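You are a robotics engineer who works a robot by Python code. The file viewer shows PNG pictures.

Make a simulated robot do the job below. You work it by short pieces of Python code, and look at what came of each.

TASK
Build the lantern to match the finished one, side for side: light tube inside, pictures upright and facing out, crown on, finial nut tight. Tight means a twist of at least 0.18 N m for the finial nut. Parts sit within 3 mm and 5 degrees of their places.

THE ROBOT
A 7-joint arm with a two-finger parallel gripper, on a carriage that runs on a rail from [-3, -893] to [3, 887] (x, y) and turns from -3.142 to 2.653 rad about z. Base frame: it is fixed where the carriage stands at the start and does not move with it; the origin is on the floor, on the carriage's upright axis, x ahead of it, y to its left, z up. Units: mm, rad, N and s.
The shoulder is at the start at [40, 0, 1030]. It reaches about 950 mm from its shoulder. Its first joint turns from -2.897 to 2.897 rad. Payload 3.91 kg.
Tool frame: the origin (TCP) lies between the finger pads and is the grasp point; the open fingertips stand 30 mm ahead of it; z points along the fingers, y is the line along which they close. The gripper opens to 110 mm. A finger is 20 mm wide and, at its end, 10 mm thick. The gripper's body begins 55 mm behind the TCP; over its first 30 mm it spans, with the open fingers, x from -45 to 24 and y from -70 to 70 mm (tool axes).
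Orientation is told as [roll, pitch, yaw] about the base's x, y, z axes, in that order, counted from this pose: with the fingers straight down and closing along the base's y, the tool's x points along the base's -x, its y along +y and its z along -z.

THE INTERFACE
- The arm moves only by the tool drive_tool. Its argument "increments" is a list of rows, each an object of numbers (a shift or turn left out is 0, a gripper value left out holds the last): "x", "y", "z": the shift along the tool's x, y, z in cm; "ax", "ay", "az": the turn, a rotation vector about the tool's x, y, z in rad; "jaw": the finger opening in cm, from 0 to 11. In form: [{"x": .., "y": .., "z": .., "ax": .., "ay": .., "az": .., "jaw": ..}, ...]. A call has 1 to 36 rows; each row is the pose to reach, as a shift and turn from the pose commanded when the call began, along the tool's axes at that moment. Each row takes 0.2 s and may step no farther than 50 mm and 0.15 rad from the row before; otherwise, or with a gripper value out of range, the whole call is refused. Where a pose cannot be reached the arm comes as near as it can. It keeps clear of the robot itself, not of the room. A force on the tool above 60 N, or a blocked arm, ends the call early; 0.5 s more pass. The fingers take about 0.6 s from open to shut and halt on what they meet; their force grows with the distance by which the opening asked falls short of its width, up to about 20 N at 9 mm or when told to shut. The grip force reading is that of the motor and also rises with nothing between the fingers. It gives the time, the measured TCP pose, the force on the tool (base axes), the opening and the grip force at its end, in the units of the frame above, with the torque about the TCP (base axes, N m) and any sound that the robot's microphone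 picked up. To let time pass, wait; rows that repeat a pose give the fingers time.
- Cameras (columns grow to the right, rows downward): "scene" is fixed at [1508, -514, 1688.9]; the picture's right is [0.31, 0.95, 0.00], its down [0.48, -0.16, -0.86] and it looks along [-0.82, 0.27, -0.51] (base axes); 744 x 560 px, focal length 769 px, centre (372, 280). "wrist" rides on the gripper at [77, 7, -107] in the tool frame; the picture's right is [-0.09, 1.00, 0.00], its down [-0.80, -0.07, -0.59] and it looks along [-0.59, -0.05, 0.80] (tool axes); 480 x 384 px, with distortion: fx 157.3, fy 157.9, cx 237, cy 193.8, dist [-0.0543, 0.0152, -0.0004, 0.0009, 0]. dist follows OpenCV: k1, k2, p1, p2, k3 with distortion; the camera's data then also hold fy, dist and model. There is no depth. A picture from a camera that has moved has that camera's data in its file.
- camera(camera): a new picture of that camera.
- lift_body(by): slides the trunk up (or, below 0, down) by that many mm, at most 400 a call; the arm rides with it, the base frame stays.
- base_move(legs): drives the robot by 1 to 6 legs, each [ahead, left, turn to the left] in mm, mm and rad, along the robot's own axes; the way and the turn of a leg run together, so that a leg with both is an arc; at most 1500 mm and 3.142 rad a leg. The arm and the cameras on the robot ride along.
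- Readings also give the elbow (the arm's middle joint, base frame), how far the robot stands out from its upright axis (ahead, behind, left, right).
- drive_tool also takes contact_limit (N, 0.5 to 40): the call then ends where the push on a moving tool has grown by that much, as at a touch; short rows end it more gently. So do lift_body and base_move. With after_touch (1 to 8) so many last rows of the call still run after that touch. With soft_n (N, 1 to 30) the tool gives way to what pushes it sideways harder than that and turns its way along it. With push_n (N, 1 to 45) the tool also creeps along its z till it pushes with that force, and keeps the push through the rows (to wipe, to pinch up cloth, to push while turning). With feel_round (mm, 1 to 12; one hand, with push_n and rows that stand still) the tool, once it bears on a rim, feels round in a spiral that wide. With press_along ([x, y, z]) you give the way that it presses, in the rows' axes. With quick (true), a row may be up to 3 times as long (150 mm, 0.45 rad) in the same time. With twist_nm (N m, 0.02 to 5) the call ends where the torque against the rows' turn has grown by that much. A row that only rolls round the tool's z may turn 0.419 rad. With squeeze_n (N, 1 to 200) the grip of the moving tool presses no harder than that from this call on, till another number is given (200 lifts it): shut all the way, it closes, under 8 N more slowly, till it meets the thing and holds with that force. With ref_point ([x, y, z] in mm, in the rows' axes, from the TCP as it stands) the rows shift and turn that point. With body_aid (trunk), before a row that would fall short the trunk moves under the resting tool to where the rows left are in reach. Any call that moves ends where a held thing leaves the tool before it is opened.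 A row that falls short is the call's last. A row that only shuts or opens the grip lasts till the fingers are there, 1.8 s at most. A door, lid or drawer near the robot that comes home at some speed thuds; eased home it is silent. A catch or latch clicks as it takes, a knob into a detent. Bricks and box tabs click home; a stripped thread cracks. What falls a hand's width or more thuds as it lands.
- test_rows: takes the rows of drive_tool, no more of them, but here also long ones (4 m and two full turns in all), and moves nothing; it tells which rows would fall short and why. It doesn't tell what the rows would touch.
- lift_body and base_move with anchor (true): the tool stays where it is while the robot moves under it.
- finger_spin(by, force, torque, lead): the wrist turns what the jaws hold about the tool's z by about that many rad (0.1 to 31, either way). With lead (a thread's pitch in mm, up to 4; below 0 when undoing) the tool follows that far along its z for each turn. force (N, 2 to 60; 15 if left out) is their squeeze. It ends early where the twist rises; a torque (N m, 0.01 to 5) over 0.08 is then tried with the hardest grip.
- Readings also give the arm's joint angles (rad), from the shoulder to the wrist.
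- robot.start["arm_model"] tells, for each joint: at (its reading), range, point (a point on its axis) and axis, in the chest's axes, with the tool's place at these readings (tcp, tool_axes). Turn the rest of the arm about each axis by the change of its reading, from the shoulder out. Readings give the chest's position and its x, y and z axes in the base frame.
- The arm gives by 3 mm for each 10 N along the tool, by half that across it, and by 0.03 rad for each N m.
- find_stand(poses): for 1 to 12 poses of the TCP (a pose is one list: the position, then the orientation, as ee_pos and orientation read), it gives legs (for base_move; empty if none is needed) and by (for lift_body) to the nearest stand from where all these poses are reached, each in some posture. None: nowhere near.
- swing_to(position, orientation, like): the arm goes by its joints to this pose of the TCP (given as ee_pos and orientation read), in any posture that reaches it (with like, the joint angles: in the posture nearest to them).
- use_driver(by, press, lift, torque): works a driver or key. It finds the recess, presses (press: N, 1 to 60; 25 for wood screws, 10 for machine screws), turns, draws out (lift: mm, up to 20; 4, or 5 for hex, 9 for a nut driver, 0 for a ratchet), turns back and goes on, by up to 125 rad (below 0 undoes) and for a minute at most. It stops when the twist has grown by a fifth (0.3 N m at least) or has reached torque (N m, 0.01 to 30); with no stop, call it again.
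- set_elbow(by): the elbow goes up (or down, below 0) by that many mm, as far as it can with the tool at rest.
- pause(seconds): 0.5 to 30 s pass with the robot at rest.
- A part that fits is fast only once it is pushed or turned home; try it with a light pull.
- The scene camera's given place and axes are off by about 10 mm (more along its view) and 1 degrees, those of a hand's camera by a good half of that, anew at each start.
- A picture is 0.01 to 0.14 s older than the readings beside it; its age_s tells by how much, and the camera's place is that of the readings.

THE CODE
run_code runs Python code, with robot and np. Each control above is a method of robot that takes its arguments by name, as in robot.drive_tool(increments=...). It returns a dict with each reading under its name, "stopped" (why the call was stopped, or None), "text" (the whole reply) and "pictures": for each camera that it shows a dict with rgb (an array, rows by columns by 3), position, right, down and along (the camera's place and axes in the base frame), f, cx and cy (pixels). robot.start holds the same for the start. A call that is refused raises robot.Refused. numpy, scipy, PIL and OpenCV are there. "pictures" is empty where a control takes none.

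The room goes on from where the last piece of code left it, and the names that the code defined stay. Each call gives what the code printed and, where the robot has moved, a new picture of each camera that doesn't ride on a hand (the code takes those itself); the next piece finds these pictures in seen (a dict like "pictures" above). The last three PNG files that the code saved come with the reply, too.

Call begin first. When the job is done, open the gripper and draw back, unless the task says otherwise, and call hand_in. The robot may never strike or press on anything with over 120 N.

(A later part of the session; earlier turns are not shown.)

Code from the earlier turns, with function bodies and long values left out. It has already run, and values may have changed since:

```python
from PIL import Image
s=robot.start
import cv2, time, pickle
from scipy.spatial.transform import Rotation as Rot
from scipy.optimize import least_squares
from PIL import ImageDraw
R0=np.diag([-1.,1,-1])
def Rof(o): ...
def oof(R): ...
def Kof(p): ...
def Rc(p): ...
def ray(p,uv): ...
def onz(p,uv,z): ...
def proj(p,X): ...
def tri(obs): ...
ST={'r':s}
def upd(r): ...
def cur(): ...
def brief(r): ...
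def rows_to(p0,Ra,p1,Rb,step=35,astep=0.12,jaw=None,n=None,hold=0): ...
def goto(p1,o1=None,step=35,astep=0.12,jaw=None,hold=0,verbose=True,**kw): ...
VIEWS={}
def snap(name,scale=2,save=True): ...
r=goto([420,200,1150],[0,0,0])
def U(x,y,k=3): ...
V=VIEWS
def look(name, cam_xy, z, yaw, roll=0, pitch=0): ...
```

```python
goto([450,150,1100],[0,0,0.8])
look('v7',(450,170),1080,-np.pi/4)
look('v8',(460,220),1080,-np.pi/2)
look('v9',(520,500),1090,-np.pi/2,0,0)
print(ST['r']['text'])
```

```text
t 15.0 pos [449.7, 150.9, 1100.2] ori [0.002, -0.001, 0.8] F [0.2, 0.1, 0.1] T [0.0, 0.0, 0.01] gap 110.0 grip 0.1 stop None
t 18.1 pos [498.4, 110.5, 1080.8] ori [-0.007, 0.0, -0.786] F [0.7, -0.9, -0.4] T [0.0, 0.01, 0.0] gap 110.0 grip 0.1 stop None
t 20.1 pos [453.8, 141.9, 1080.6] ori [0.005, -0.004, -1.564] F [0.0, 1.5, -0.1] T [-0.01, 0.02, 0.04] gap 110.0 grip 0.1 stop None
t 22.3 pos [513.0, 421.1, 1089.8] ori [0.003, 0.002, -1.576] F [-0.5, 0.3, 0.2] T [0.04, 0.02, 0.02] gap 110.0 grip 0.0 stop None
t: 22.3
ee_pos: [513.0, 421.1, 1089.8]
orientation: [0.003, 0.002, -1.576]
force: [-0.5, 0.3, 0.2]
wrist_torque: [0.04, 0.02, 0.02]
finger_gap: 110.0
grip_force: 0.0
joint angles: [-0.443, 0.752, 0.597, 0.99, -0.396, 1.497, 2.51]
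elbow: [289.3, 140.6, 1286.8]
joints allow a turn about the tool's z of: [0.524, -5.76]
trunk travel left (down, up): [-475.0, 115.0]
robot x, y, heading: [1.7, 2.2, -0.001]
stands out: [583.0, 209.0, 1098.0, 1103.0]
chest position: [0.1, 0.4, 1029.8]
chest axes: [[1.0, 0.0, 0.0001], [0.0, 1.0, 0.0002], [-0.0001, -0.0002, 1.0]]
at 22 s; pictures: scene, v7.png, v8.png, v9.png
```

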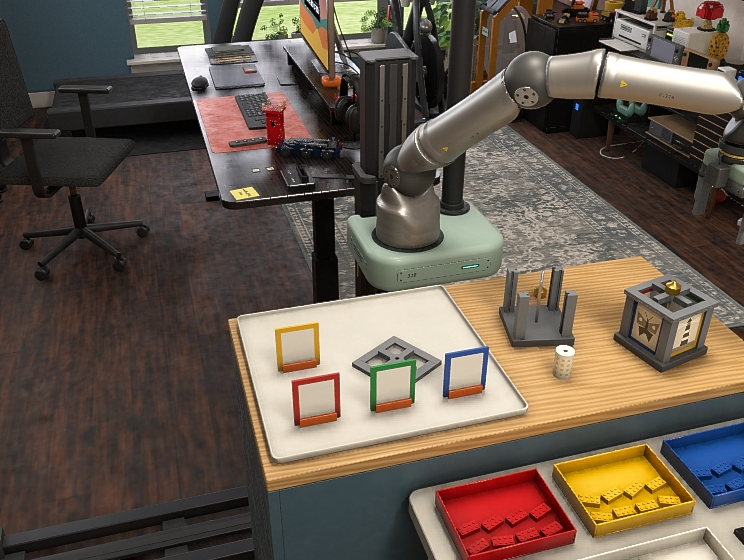

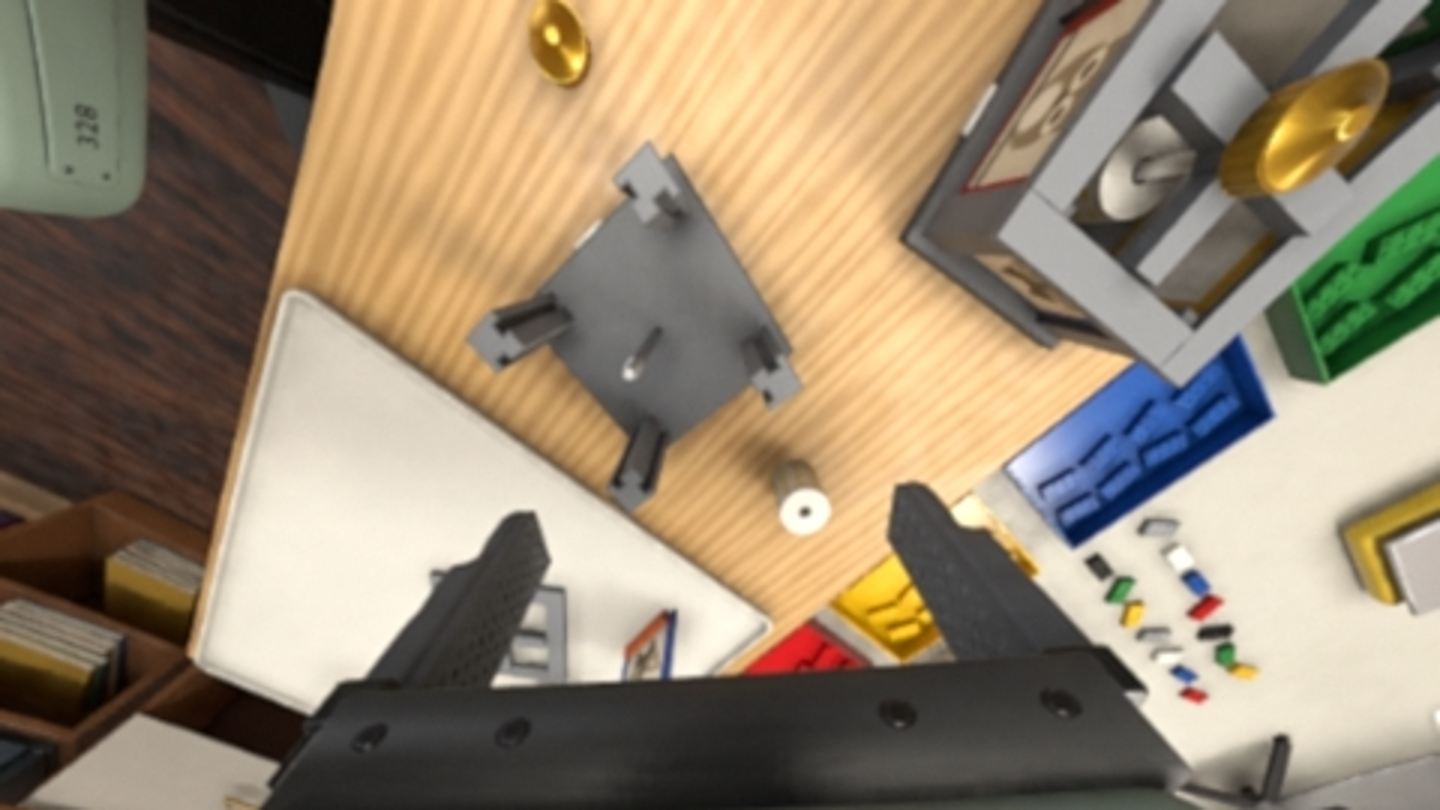

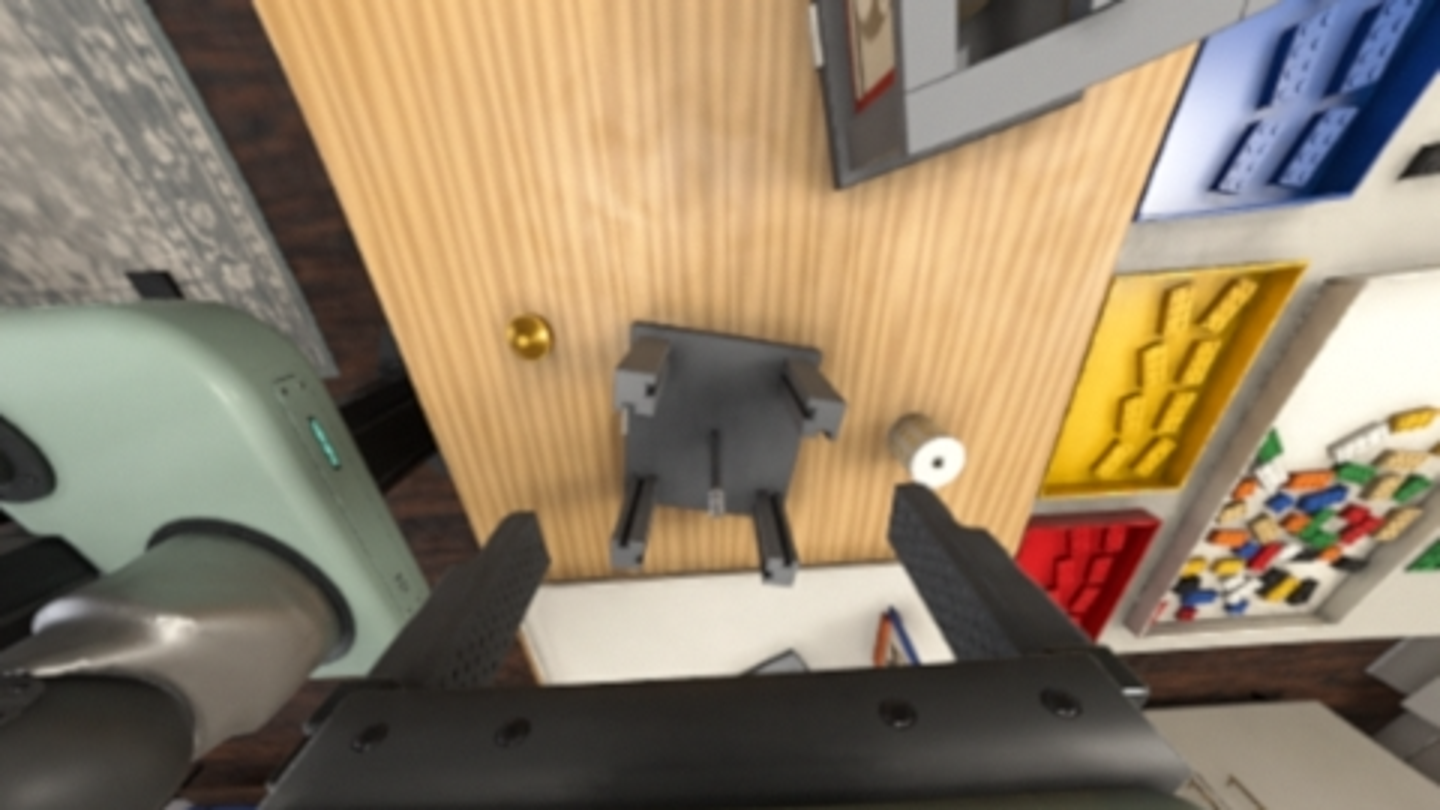

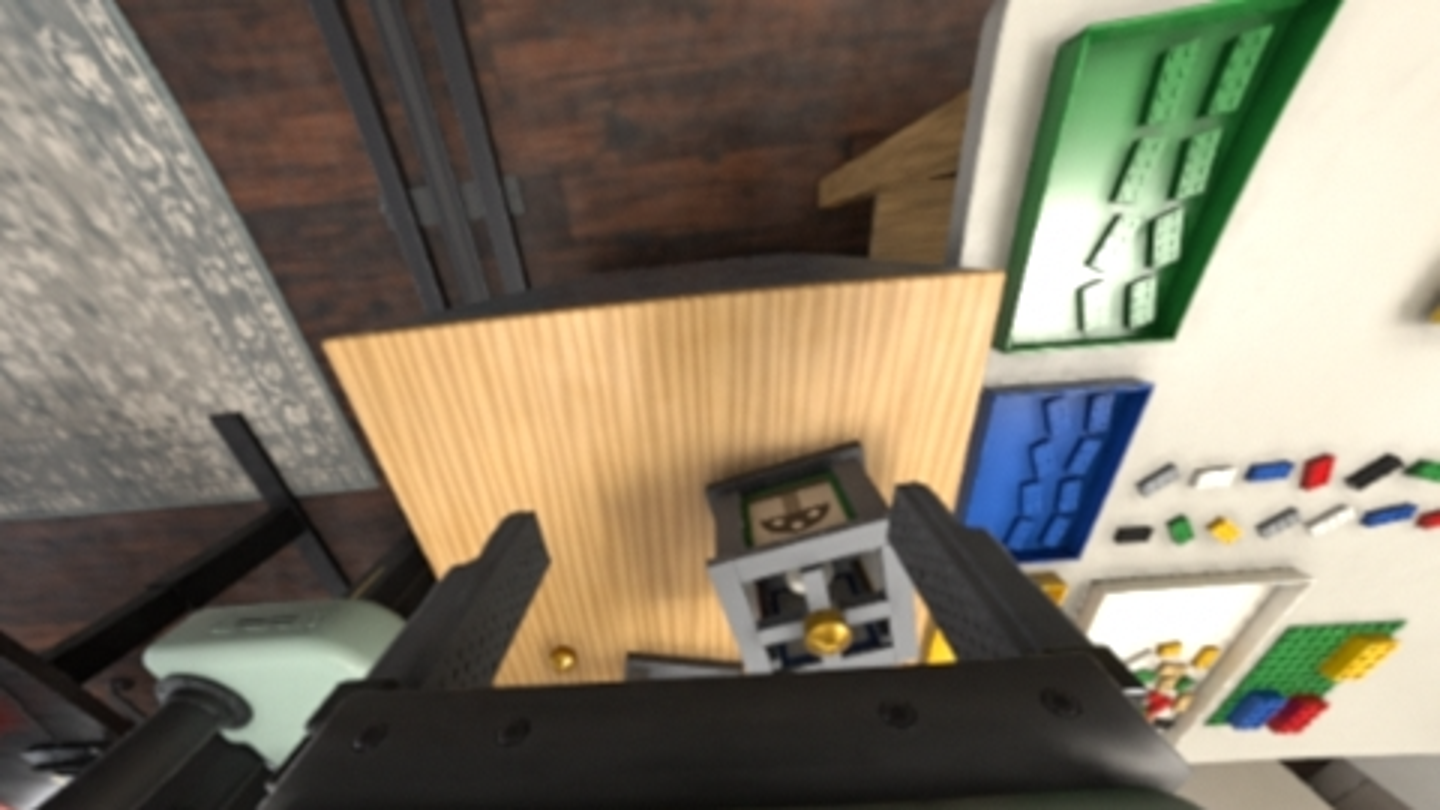

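```python
goto([560,330,1100],[0,0,-0.5])
look('v10',(520,295),1075,0.2)
look('v11',(420,270),1070,0.2)
goto([500,0,1100],[0,0,0])
look('v12',(440,-170),1040,0)
```

```text
t 24.6 pos [560.1, 331.8, 1100.2] ori [0.002, 0.006, -0.497] F [0.4, -0.2, 0.3] T [-0.02, -0.02, -0.01] gap 110.0 grip 0.0 stop None
t 26.4 pos [597.9, 304.3, 1074.6] ori [0.001, 0.0, 0.197] F [0.2, 0.4, -0.2] T [-0.01, 0.01, 0.02] gap 110.0 grip 0.2 stop None
t 27.8 pos [497.3, 278.0, 1069.0] ori [-0.002, 0.001, 0.201] F [-0.3, -0.2, 0.3] T [0.0, -0.03, 0.01] gap 110.0 grip 0.1 stop None
t 29.8 pos [498.6, 0.7, 1102.2] ori [0.004, 0.002, 0.0] F [0.7, 0.0, 0.0] T [-0.05, -0.04, 0.01] gap 110.0 grip 0.0 stop None
t 31.5 pos [517.6, -178.3, 1040.0] ori [-0.004, -0.003, -0.003] F [-0.3, -0.4, 0.0] T [-0.02, -0.01, 0.0] gap 110.0 grip 0.1 stop None
at 32 s; pictures: scene, v10.png, v11.png, v12.png
```

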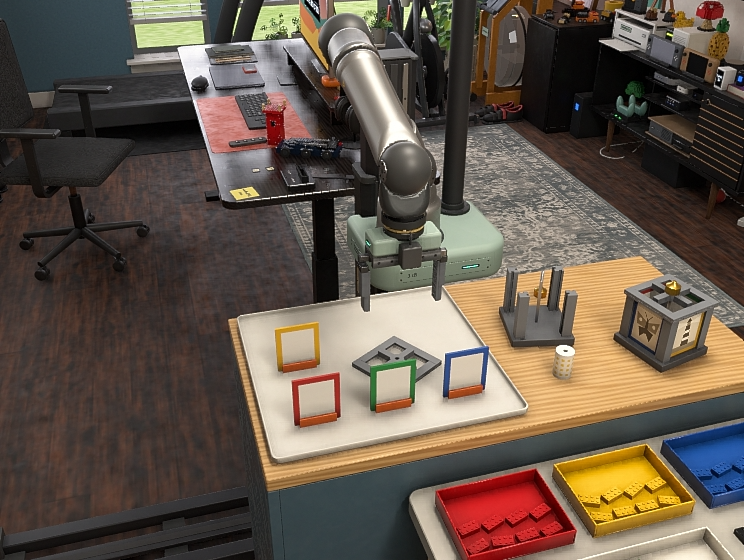

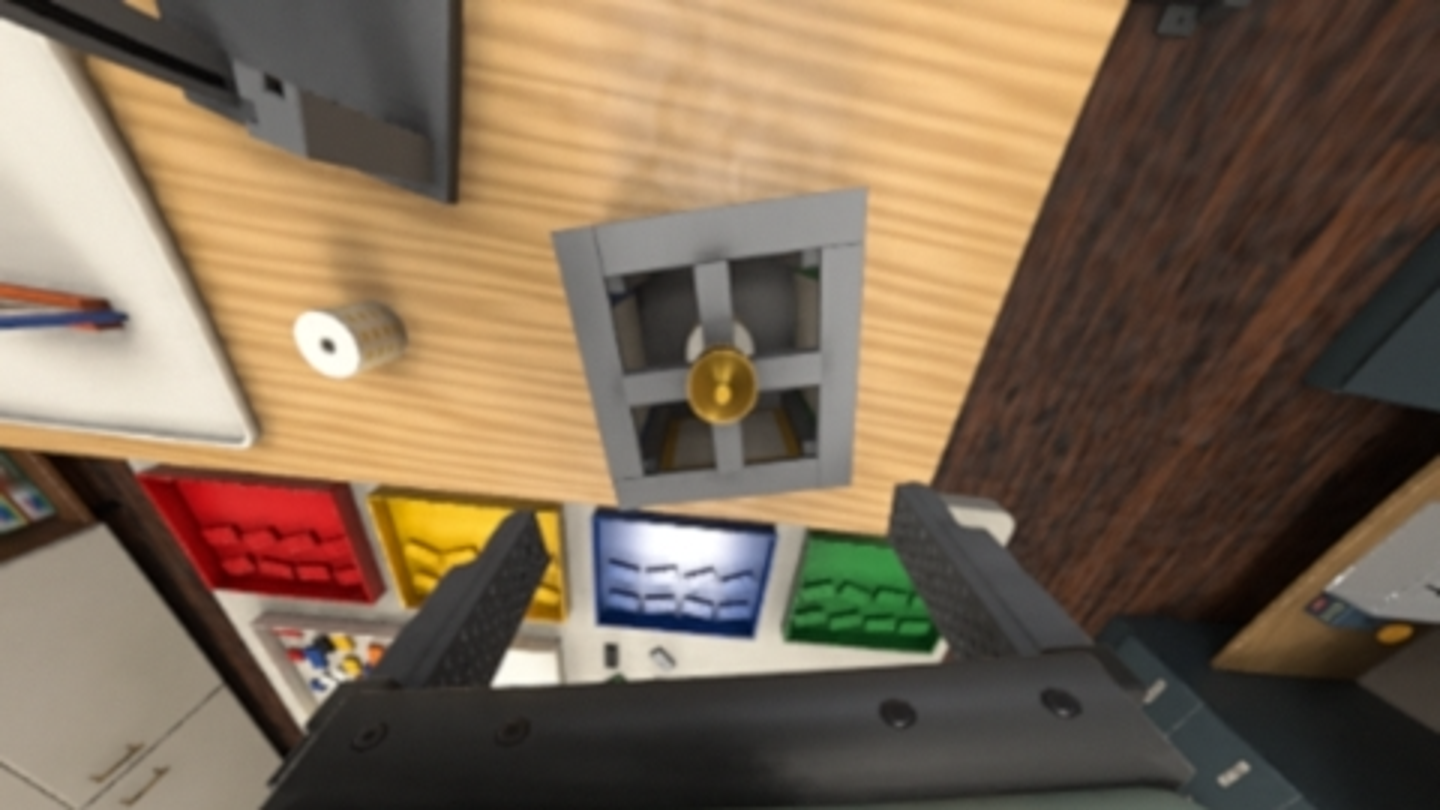

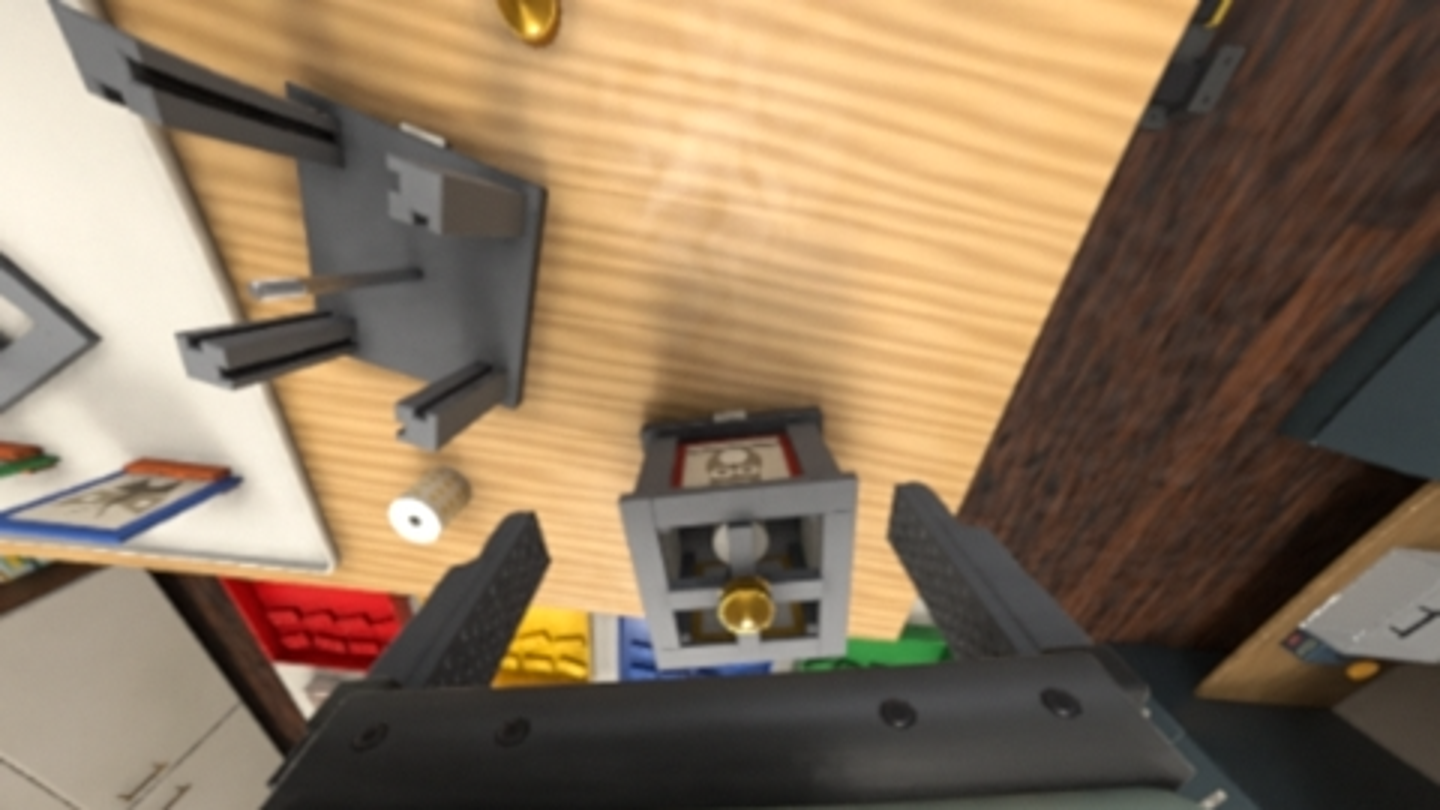

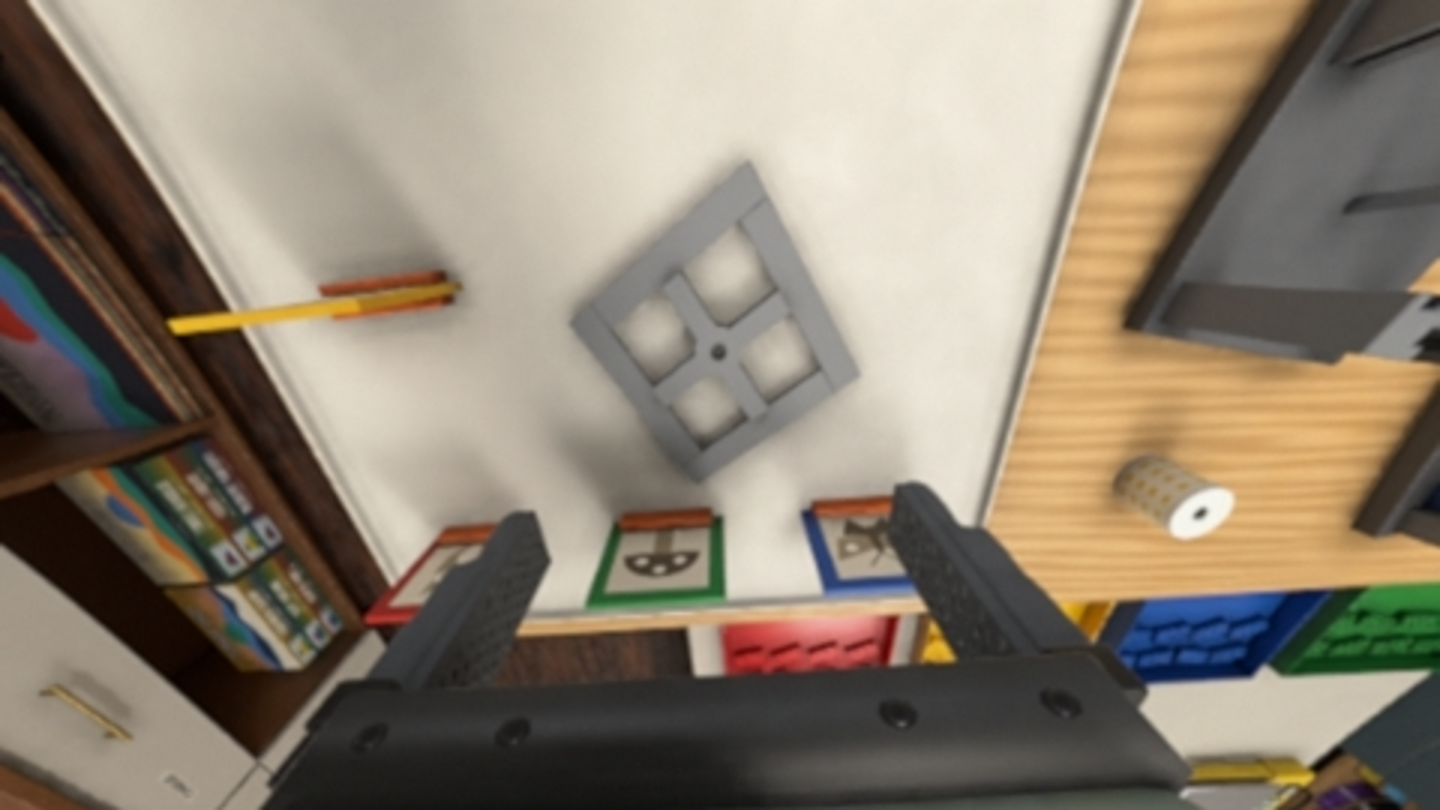

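```python
look('v13',(340,-335),1030,0)
look('v14',(480,-335),1030,0)
look('v15',(480,-130),1030,0)
```

```text
t 33.3 pos [417.2, -341.5, 1030.7] ori [-0.002, 0.004, 0.001] F [-0.8, 0.6, -1.7] T [0.02, -0.03, 0.0] gap 110.0 grip 0.0 stop None
t 34.7 pos [558.4, -343.0, 1027.4] ori [-0.003, -0.002, 0.0] F [0.3, 0.6, -0.9] T [0.01, 0.03, 0.01] gap 110.0 grip 0.1 stop None
t 36.6 pos [556.8, -137.4, 1033.7] ori [0.005, -0.001, -0.003] F [0.1, -0.4, 0.4] T [0.01, -0.02, -0.03] gap 110.0 grip 0.1 stop None
at 37 s; pictures: scene, v13.png, v14.png, v15.png
```

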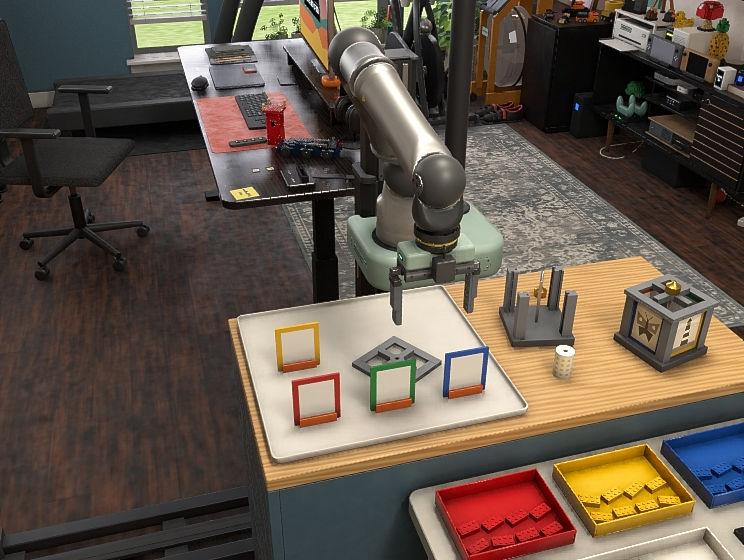

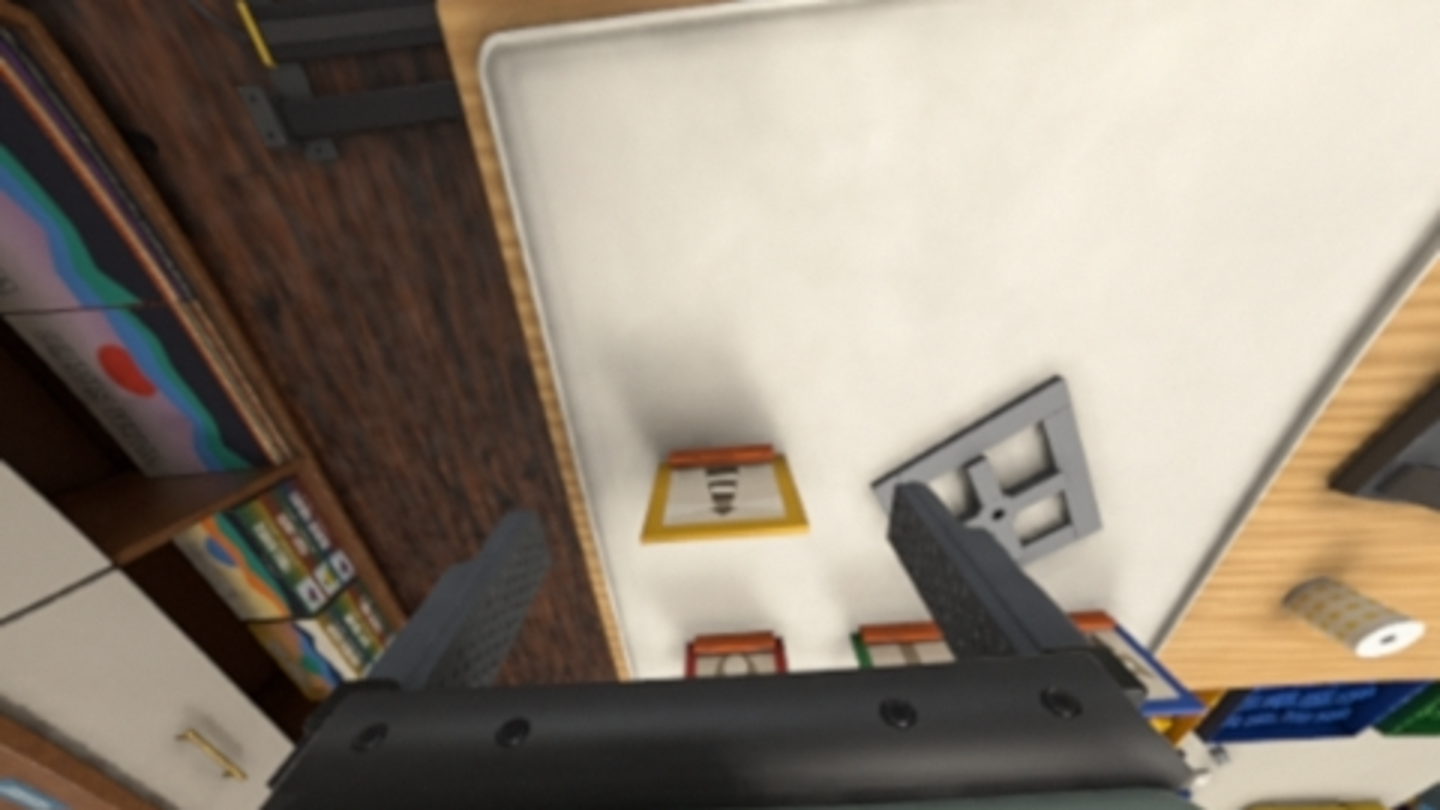

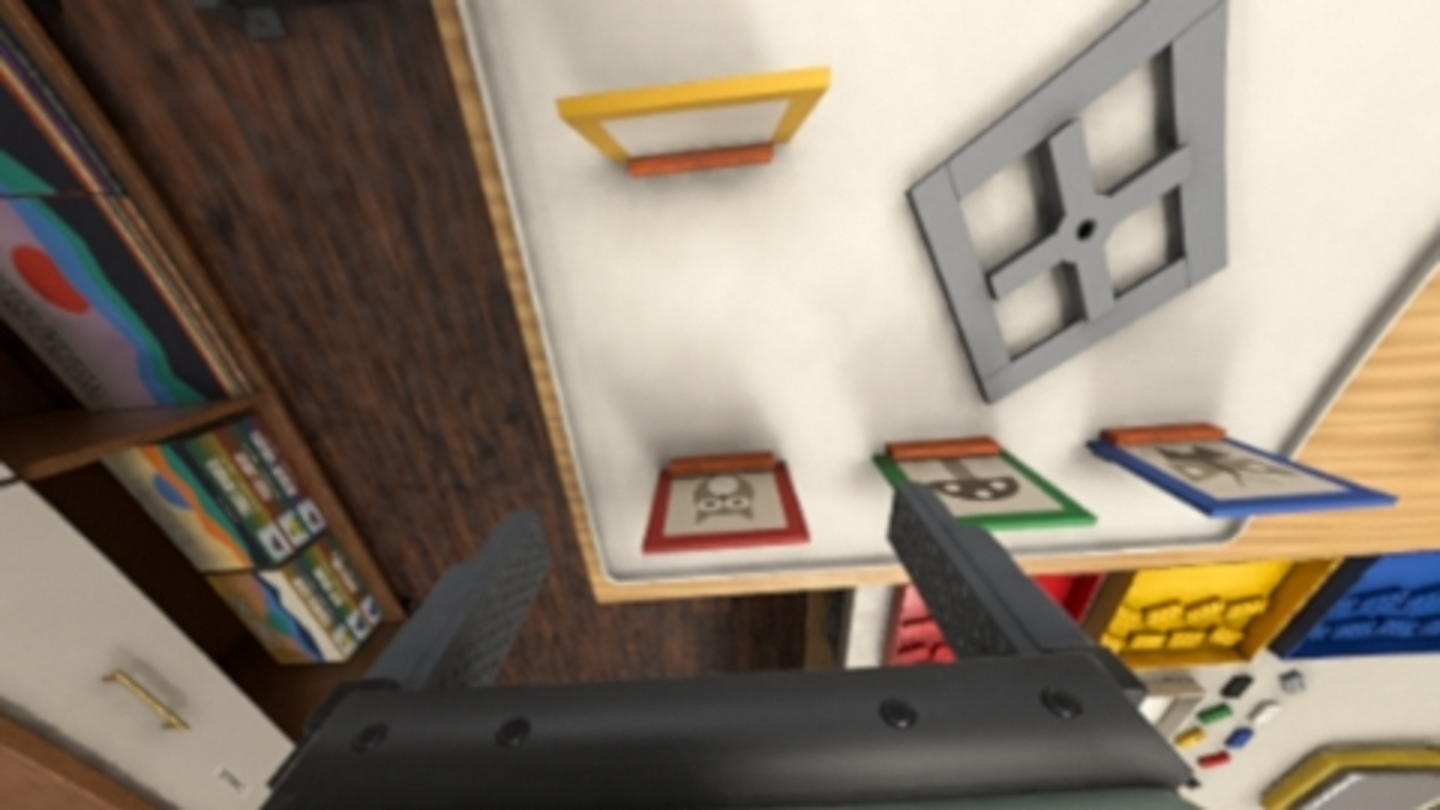

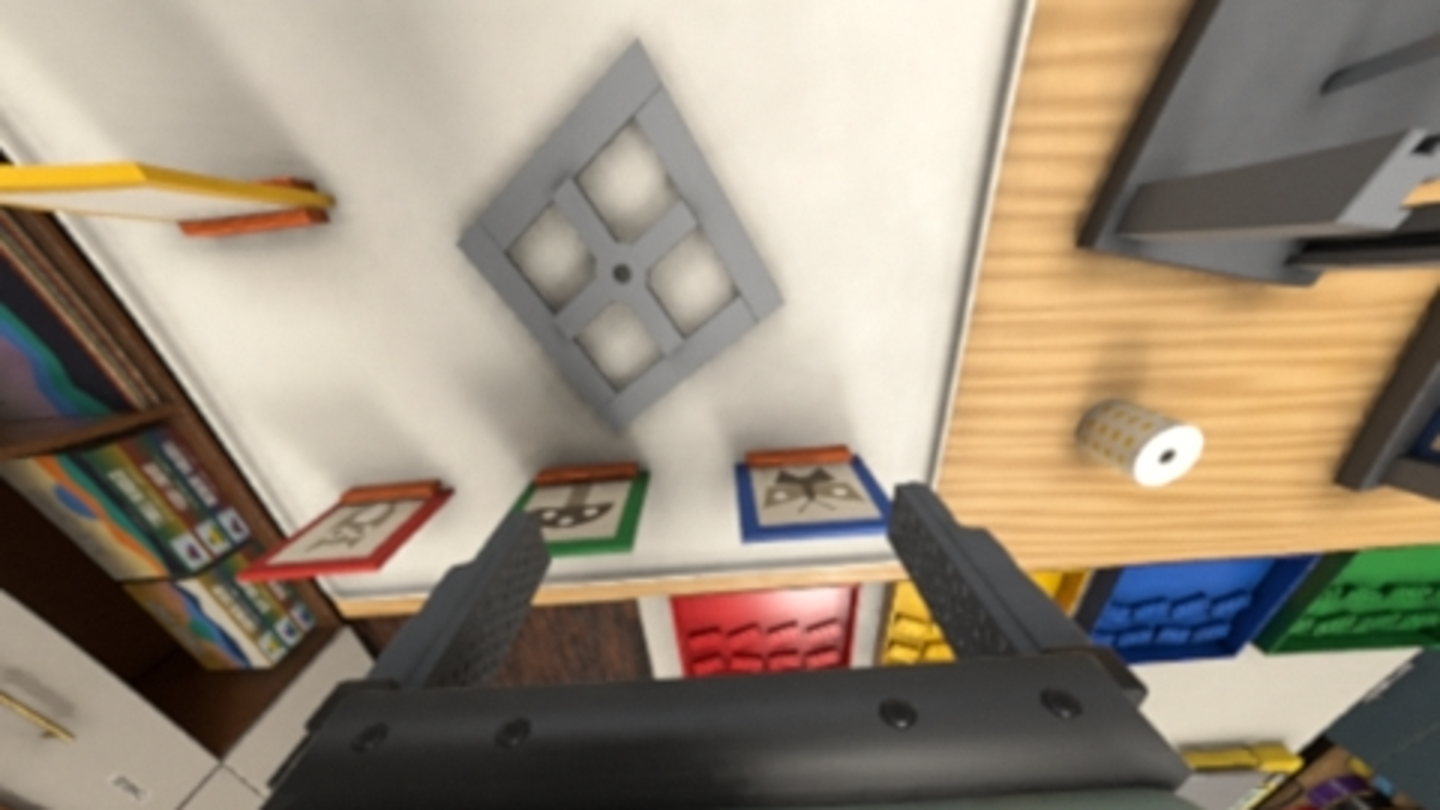

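```python
OBS={
'tube':dict(v1=(1111,567),v2=(838,570),v3=(616,581),v4=(705,551),v5=(448,300),v7=(804,512),v8=(937,463),v10=(327,345),v11=(414,521),v12=(1199,513),v13=(1388,638),v15=(1166,456)),
'crown':dict(v1=(812,471),v2=(518,475),v3=(307,492),v4=(274,426),v12=(718,352),v13=(997,514),v14=(1086,230),v15=(622,273)),
'pA':dict(v4=(584,142),v5=(893,192),v6=(956,316),v7=(467,340)),   # near,-y
'pB':dict(v4=(887,195),v5=(817,467),v6=(741,467),v7=(650,141),v8=(615,370)),   # near,+y
'pC':dict(v4=(812,472),v5=(595,437),v6=(577,259),v7=(802,387),v8=(845,402),v11=(435,451)),   # far,+y
'pD':dict(v4=(587,443),v5=(597,137),v6=(824,2),v7=(630,510),v8=(793,585)),   # far,-y
'rod':dict(v4=(717,345),v5=(725,337),v6=(780,293),v7=(630,374)),
'mark':dict(v1=(1227,318),v2=(889,315),v3=(613,336),v4=(733,175),v5=(826,321),v7=(588,234),v11=(423,134)),
'f1':dict(v10=(553,232),v11=(620,497),v4=(992,488),v6=(446,413),v7=(998,235),v8=(908,154)),
'f2':dict(v10=(867,187),v11=(857,477),v4=(1258,423),v6=(415,601),v9=(708,566)),
'f3':dict(v10=(619,506),v11=(658,669),v6=(136,285),v7=(1178,386)),
'fb1':dict(v7=(902,239),v8=(838,188),v4=(912,420),v6=(528,363),v5=(632,504),v3=(767,488)),
'tc':dict(v3=(1172,6),v9=(323,342)),
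'tc2':dict(v9=(1004,272),v11=(897,640)),
}
def darkcent(p,uv,r=3.0):
    g=p['rgb'].astype(float).mean(2)
    c=np.array(uv,float)
    for it in range(5):
        yy,xx=np.mgrid[0:g.shape[0],0:g.shape[1]]
        d=np.hypot(xx-c[0],yy-c[1])
        ring=g[(d>r)&(d<r+1.0)]; bg=np.median(ring)
        m=d<=r
        w=np.clip(bg-g[m]-0.25*(bg-g[m].min()),0,None)
        c=np.array([(xx[m]*w).sum(),(yy[m]*w).sum()])/w.sum()
    return c
PO={}
for k,d in OBS.items():
    for v,uv in d.items():
        u=U(*uv)
        if k in('tube','crown'):
            u2=darkcent(V[v],u,3.0 if v in('v1','v2','v3') else 4.0)
            if np.linalg.norm(u2-u)<1: u=u2
        PO[(k,v)]=u
def corr(p,h):
    q=dict(p);R=Rc(p);R2=R@Rot.from_rotvec(h[:3]).as_matrix()
    q['position']=np.array(p['position'])+R@h[3:6];q['right'],q['down'],q['along']=R2.T
    return q
def ba(PO,sig_p=0.5,sig_r=0.002):
    names=sorted({k for k,v in PO}); vs=sorted({v for k,v in PO})
    X0=np.array([tri([(V[v],u) for (k2,v),u in PO.items() if k2==k])[0] for k in names])
    def unpack(x): return x[:6],x[6:6+3*len(names)].reshape(-1,3),x[6+3*len(names):].reshape(-1,6)
    def f(x):
        h,X,dv=unpack(x)
        Q={v:corr(V[v],h+dv[i]) for i,v in enumerate(vs)}
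        res=[]
        for (k,v),u in PO.items():
            res+=list((proj(Q[v],X[names.index(k)])[0]-u)/(0.15 if k in('tube','crown') else 0.35))
        res+=list((dv/np.array([sig_r]*3+[sig_p]*3)).ravel())
        res+=list(h/np.array([.02]*3+[10]*3))
        return np.array(res)
    x0=np.r_[np.zeros(6),X0.ravel(),np.zeros(6*len(vs))]
    sol=least_squares(f,x0,loss='soft_l1',x_scale='jac')
    h,X,dv=unpack(sol.x)
    cov=np.linalg.inv(sol.jac.T@sol.jac)
    print('h',h,'sd',np.sqrt(np.diag(cov))[:6])
    for i,k in enumerate(names):
        print(k,X[i],{v:tuple((proj(corr(V[v],h),X[i])[0]-u).round(1)) for (k2,v),u in PO.items() if k2==k})
    for i,v in enumerate(vs): print(v,dv[i])
    return h,dict(zip(names,X)),dict(zip(vs,dv))
np.set_printoptions(legacy='1.25')
H,PX,DV=ba(PO)
```

```text
h [ 0.006  0.003 -0.004 -0.797  2.636  3.344] sd [0.002 0.001 0.001 0.371 6.268 8.457]
crown [ 490.656 -172.894  882.277] {'v1': (0.1, 0.0), 'v2': (0.2, -0.3), 'v3': (-0.4, 0.2), 'v4': (0.1, 0.2), 'v12': (0.4, 0.1), 'v13': (0.2, -0.4), 'v14': (-0.7, 0.4), 'v15': (0.0, -0.0)}
f1 [528.138 238.039 973.746] {'v10': (0.7, 0.4), 'v11': (-0.7, 1.3), 'v4': (0.1, 0.9), 'v6': (0.7, 1.4), 'v7': (-1.5, -0.8), 'v8': (-0.1, -0.8)}
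f2 [503.373 346.335 975.594] {'v10': (0.3, 0.4), 'v11': (0.3, 0.6), 'v4': (-0.3, 0.0), 'v6': (-0.0, -0.3), 'v9': (-0.3, 0.5)}
f3 [635.251 262.037 977.867] {'v10': (-0.1, 0.9), 'v11': (-0.2, 0.3), 'v6': (1.4, -0.2), 'v7': (0.5, -1.1)}
fb1 [527.8   236.932 868.902] {'v7': (-0.5, -0.6), 'v8': (0.0, -0.6), 'v4': (0.3, 0.2), 'v6': (-0.1, 0.0), 'v5': (-0.5, -0.3), 'v3': (-0.7, -0.6)}
mark [395.694 127.217 876.445] {'v1': (0.6, -0.5), 'v2': (-0.1, -0.3), 'v3': (-0.2, 0.2), 'v4': (-0.0, 0.1), 'v5': (-0.6, -0.4), 'v7': (0.2, -0.4), 'v11': (-0.6, 0.4)}
pA [392.416  75.236 971.193] {'v4': (0.1, 0.9), 'v5': (0.3, -1.1), 'v6': (0.1, 0.8), 'v7': (-0.1, -0.5)}
pB [414.267 175.624 970.104] {'v4': (-0.3, 0.4), 'v5': (-0.0, -0.3), 'v6': (0.1, 0.4), 'v7': (-0.7, -0.6), 'v8': (0.4, -0.7)}
pC [514.449 153.426 970.101] {'v4': (0.0, 0.3), 'v5': (-0.2, -0.4), 'v6': (0.7, 0.0), 'v7': (0.1, -1.2), 'v8': (0.5, -0.2), 'v11': (-0.3, 0.3)}
pD [492.162  52.836 969.342] {'v4': (0.1, 0.2), 'v5': (-0.2, -1.2), 'v6': (0.4, 0.9), 'v7': (0.1, -0.3), 'v8': (-0.2, -0.2)}
rod [453.543 114.119 992.873] {'v4': (0.2, 0.3), 'v5': (0.1, -0.5), 'v6': (0.3, -0.3), 'v7': (-0.2, -0.5)}
tc [258.599 469.725 861.29 ] {'v3': (-0.7, 0.1), 'v9': (0.0, 0.3)}
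tc2 [692.905 468.527 865.872] {'v9': (-0.0, 0.5), 'v11': (0.0, 0.1)}
tube [588.843  96.581 913.155] {'v1': (0.5, 0.0), 'v2': (-0.1, -0.2), 'v3': (-0.2, 0.1), 'v4': (0.1, 0.2), 'v5': (-0.4, -1.0), 'v7': (0.1, -0.5), 'v8': (0.2, -0.3), 'v10': (0.3, -0.2), 'v11': (-0.2, 0.5), 'v12': (0.0, 0.3), 'v13': (0.4, -0.7), 'v15': (0.2, -0.0)}
v1 [-0.     0.001 -0.    -0.117  0.053 -0.282]
v10 [-0.    -0.     0.002  0.148  0.17   0.08 ]
v11 [-0.    -0.    -0.001 -0.151  0.531 -0.193]
v12 [-0.    -0.     0.001  0.328  0.001  0.228]
v13 [ 0.001  0.001 -0.002  0.128 -0.116 -0.026]
v14 [-0.001 -0.001 -0.    -0.212  0.042  0.211]
v15 [-0.     0.001 -0.    -0.019  0.046 -0.147]
v2 [ 0.001  0.     0.001 -0.012 -0.201  0.234]
v3 [-0.    -0.001 -0.001 -0.096  0.033 -0.026]
v4 [-0.001 -0.    -0.     0.124  0.214  0.16 ]
v5 [ 0.002 -0.001  0.001  0.039 -0.158 -0.502]
v6 [-0.001  0.     0.002  0.122 -0.083  0.4  ]
v7 [ 0.001  0.001 -0.002 -0.193 -0.565  0.008]
v8 [ 0.001  0.001  0.     0.029 -0.241 -0.201]
v9 [-0.001 -0.     0.001 -0.092  0.264  0.001]
at 37 s; pictures: none, as the robot has not moved
```

```python
def C(v):
    p=V[v] if isinstance(v,str) else v
    return corr(p,H+(DV.get(v,np.zeros(6)) if isinstance(v,str) else 0))
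def Rz(a): return Rot.from_euler('z',a).as_matrix()
def ortho(p,c,yaw,z,half=65,res=8,e1=None,e2=None):
    # image: right=+y local, down=+x local
    n=int(2*half*res); g=(np.arange(n)+.5)/res-half
    yy,xx=np.meshgrid(g,g)
    if e1 is None: e1=Rz(yaw)[:,0]; e2=Rz(yaw)[:,1]
    X=np.array([c[0],c[1],z])+xx.reshape(-1,1)*e1+yy.reshape(-1,1)*e2
    K,d=Kof(p); Xc=(X-p['position'])@Rc(p); a=Xc[:,0]/Xc[:,2]; b=Xc[:,1]/Xc[:,2]; r2=a*a+b*b
    k=1+d[0]*r2+d[1]*r2*r2
    u=K[0,0]*(a*k+2*d[2]*a*b+d[3]*(r2+2*a*a))+K[0,2]; w=K[1,1]*(b*k+d[2]*(r2+2*b*b)+2*d[3]*a*b)+K[1,2]
    return cv2.remap(p['rgb'],u.reshape(n,n).astype('f4'),w.reshape(n,n).astype('f4'),cv2.INTER_CUBIC)
def grid(img,half=65,res=8,step=10,gain=1):
    im=Image.fromarray(np.clip(img.astype(float)*gain,0,255).astype('u1')); d=ImageDraw.Draw(im,'RGBA')
    for t in np.arange(-(half//step)*step,half+1e-6,step):
        q=(t+half)*res
        col=(255,0,0,140) if t==0 else (0,255,255,70)
        d.line([(q,0),(q,im.size[1])],fill=col); d.line([(0,q),(im.size[0],q)],fill=col)
        d.text((q+2,2),'%g'%t,fill=(0,0,255,255)); d.text((2,q+2),'%g'%t,fill=(0,0,255,255))
    return im
LC=np.mean([PX[k] for k in('pA','pB','pC','pD')],0); LY=-0.218
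print(LC)
grid(ortho(C('v4'),LC,LY,970.2),gain=1.4).save('a.png')
grid(ortho(C('v5'),LC,LY,970.2),gain=1.4).save('b.png')
# finger tips in tool frame
p=C('v4'); e,o=p['ee']; R=Rof(o)
for sx in(-10,10):
  for sy in(-55,55):
    print(sx,sy,(proj(p,e+R@np.array([sx,sy,30]))[0]+.5)*3-.5)
```

```text
[453.323 114.281 970.185]
-10 -55 [557.586 554.991]
-10 55 [879.639 532.195]
10 -55 [540.859 502.746]
10 55 [887.428 476.201]
at 37 s; pictures: a.png, b.png
```

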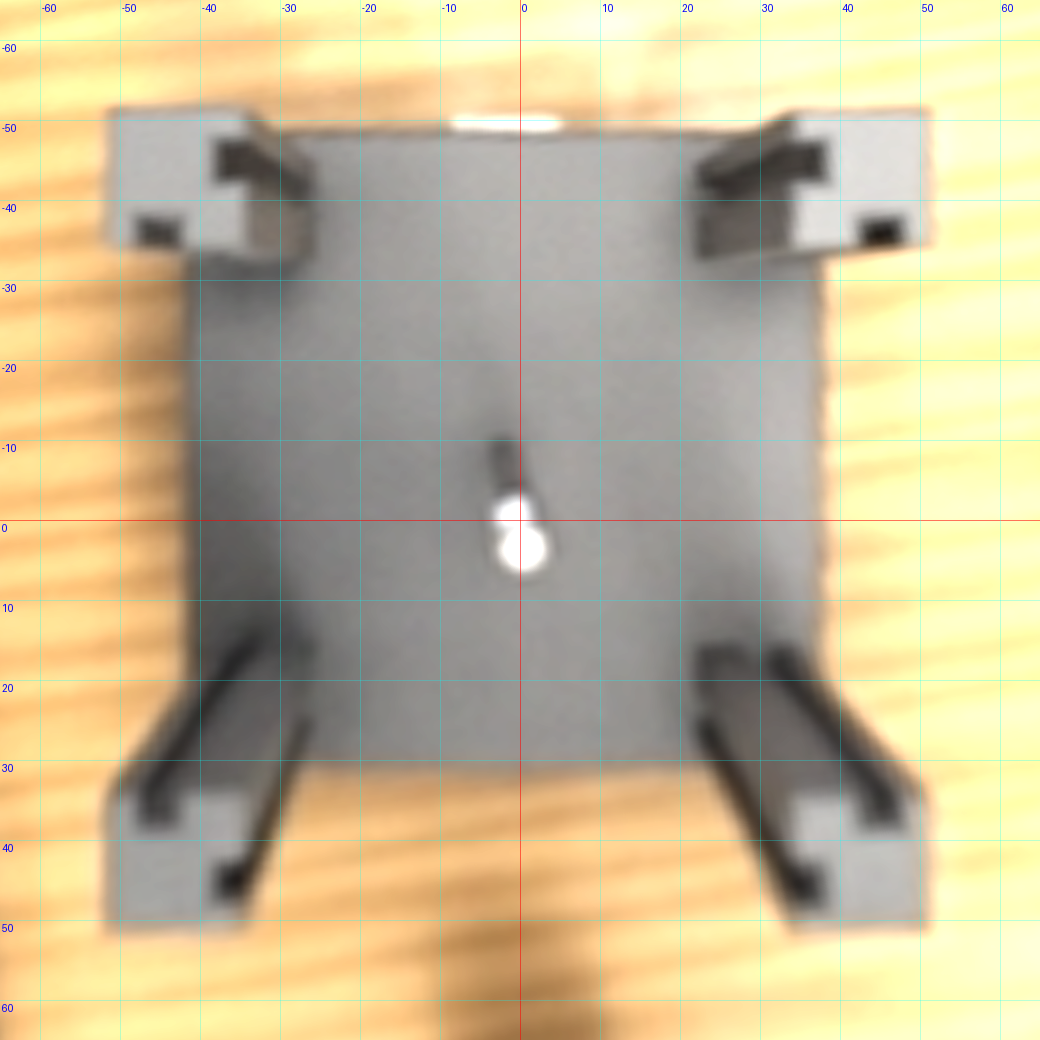

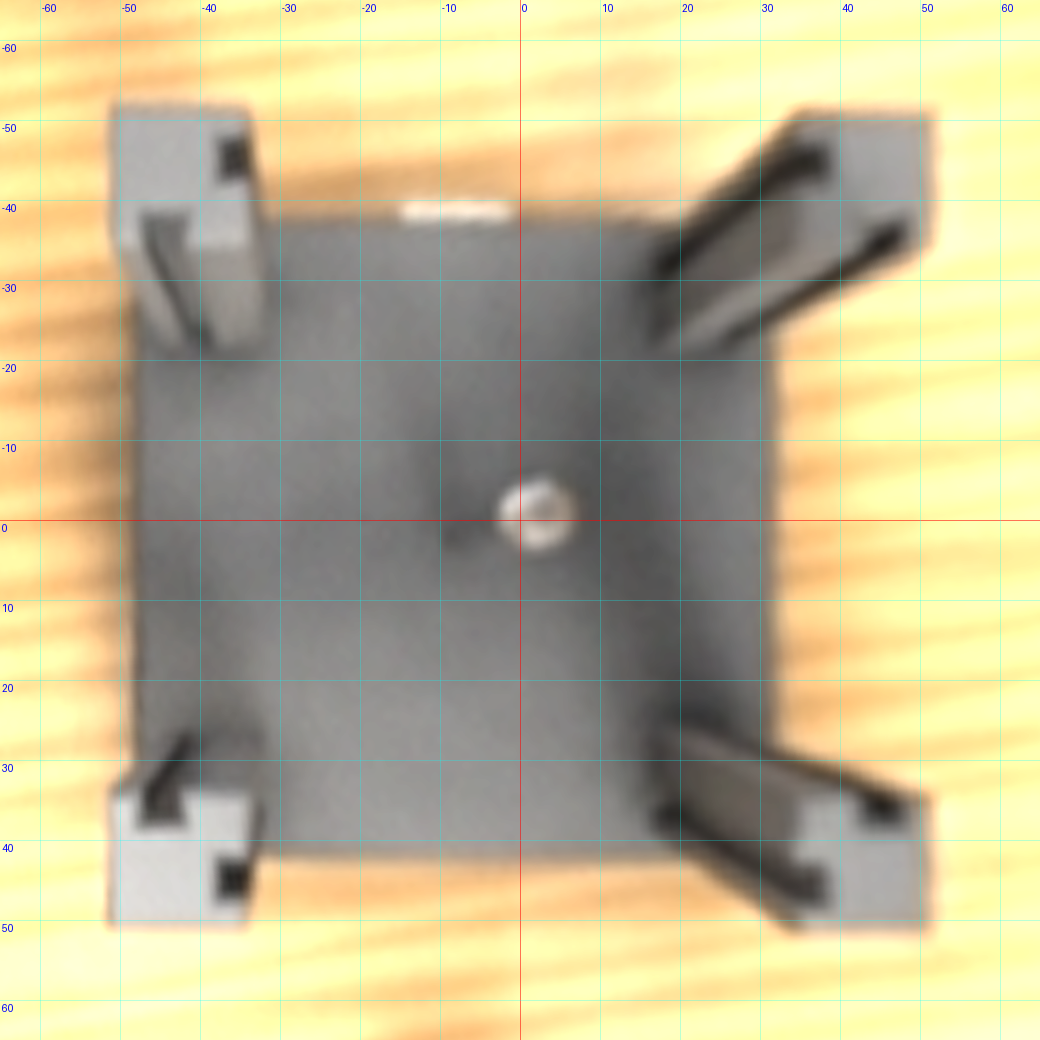

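```python
goto([520,-50,1100],[0,0,0])
r=goto([470,100,1080],[0,0.45,0],hold=1);snap('t1')
r=goto([470,20,1080],[0.45,0,0],hold=1);snap('t2')
r=goto([470,190,1090],[-0.45,0,0],hold=1);snap('t3')
for v in('t1','t2','t3'):
    im=Image.open(v+'.png');d=ImageDraw.Draw(im)
    for k in('pA','pB','pC','pD','tube','crown','rod','mark'):
        u=(proj(C(V[v]),PX[k])[0]+.5)*3-.5
        print(v,k,u.round(0))
```

```text
t 37.8 pos [519.6, -51.4, 1099.7] ori [-0.004, -0.001, 0.005] F [0.1, -0.6, -0.4] T [0.02, -0.03, 0.01] gap 110.0 grip 0.1 stop None
t 39.3 pos [471.8, 102.4, 1077.5] ori [0.004, 0.449, -0.001] F [0.0, 0.4, -0.4] T [-0.01, 0.02, 0.0] gap 110.0 grip 0.0 stop None
t 41.1 pos [468.0, 20.2, 1082.0] ori [0.446, -0.003, 0.003] F [0.4, -0.2, -0.7] T [-0.04, 0.01, 0.0] gap 110.0 grip 0.0 stop None
t 43.2 pos [469.8, 190.1, 1090.1] ori [-0.453, 0.0, -0.005] F [-0.3, 0.0, -0.1] T [0.01, 0.0, 0.02] gap 110.0 grip 0.1 stop None
t1 pA [649. 374.]
t1 pB [862. 404.]
t1 pC [824. 612.]
t1 pD [625. 583.]
t1 tube [724. 706.]
t1 crown [351. 580.]
t1 rod [740. 497.]
t1 mark [750. 407.]
t2 pA [699. 243.]
t2 pB [885. 280.]
t2 pC [836. 477.]
t2 pD [676. 483.]
t2 tube [718. 563.]
t2 crown [216. 534.]
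t2 rod [807. 392.]
t2 mark [714. 249.]
t3 pA [587. 245.]
t3 pB [797. 284.]
t3 pC [755. 502.]
t3 pD [598. 448.]
t3 tube [716. 549.]
t3 crown [463. 396.]
t3 rod [653. 395.]
t3 mark [765. 235.]
at 43 s; pictures: scene, t1.png, t2.png, t3.png
```

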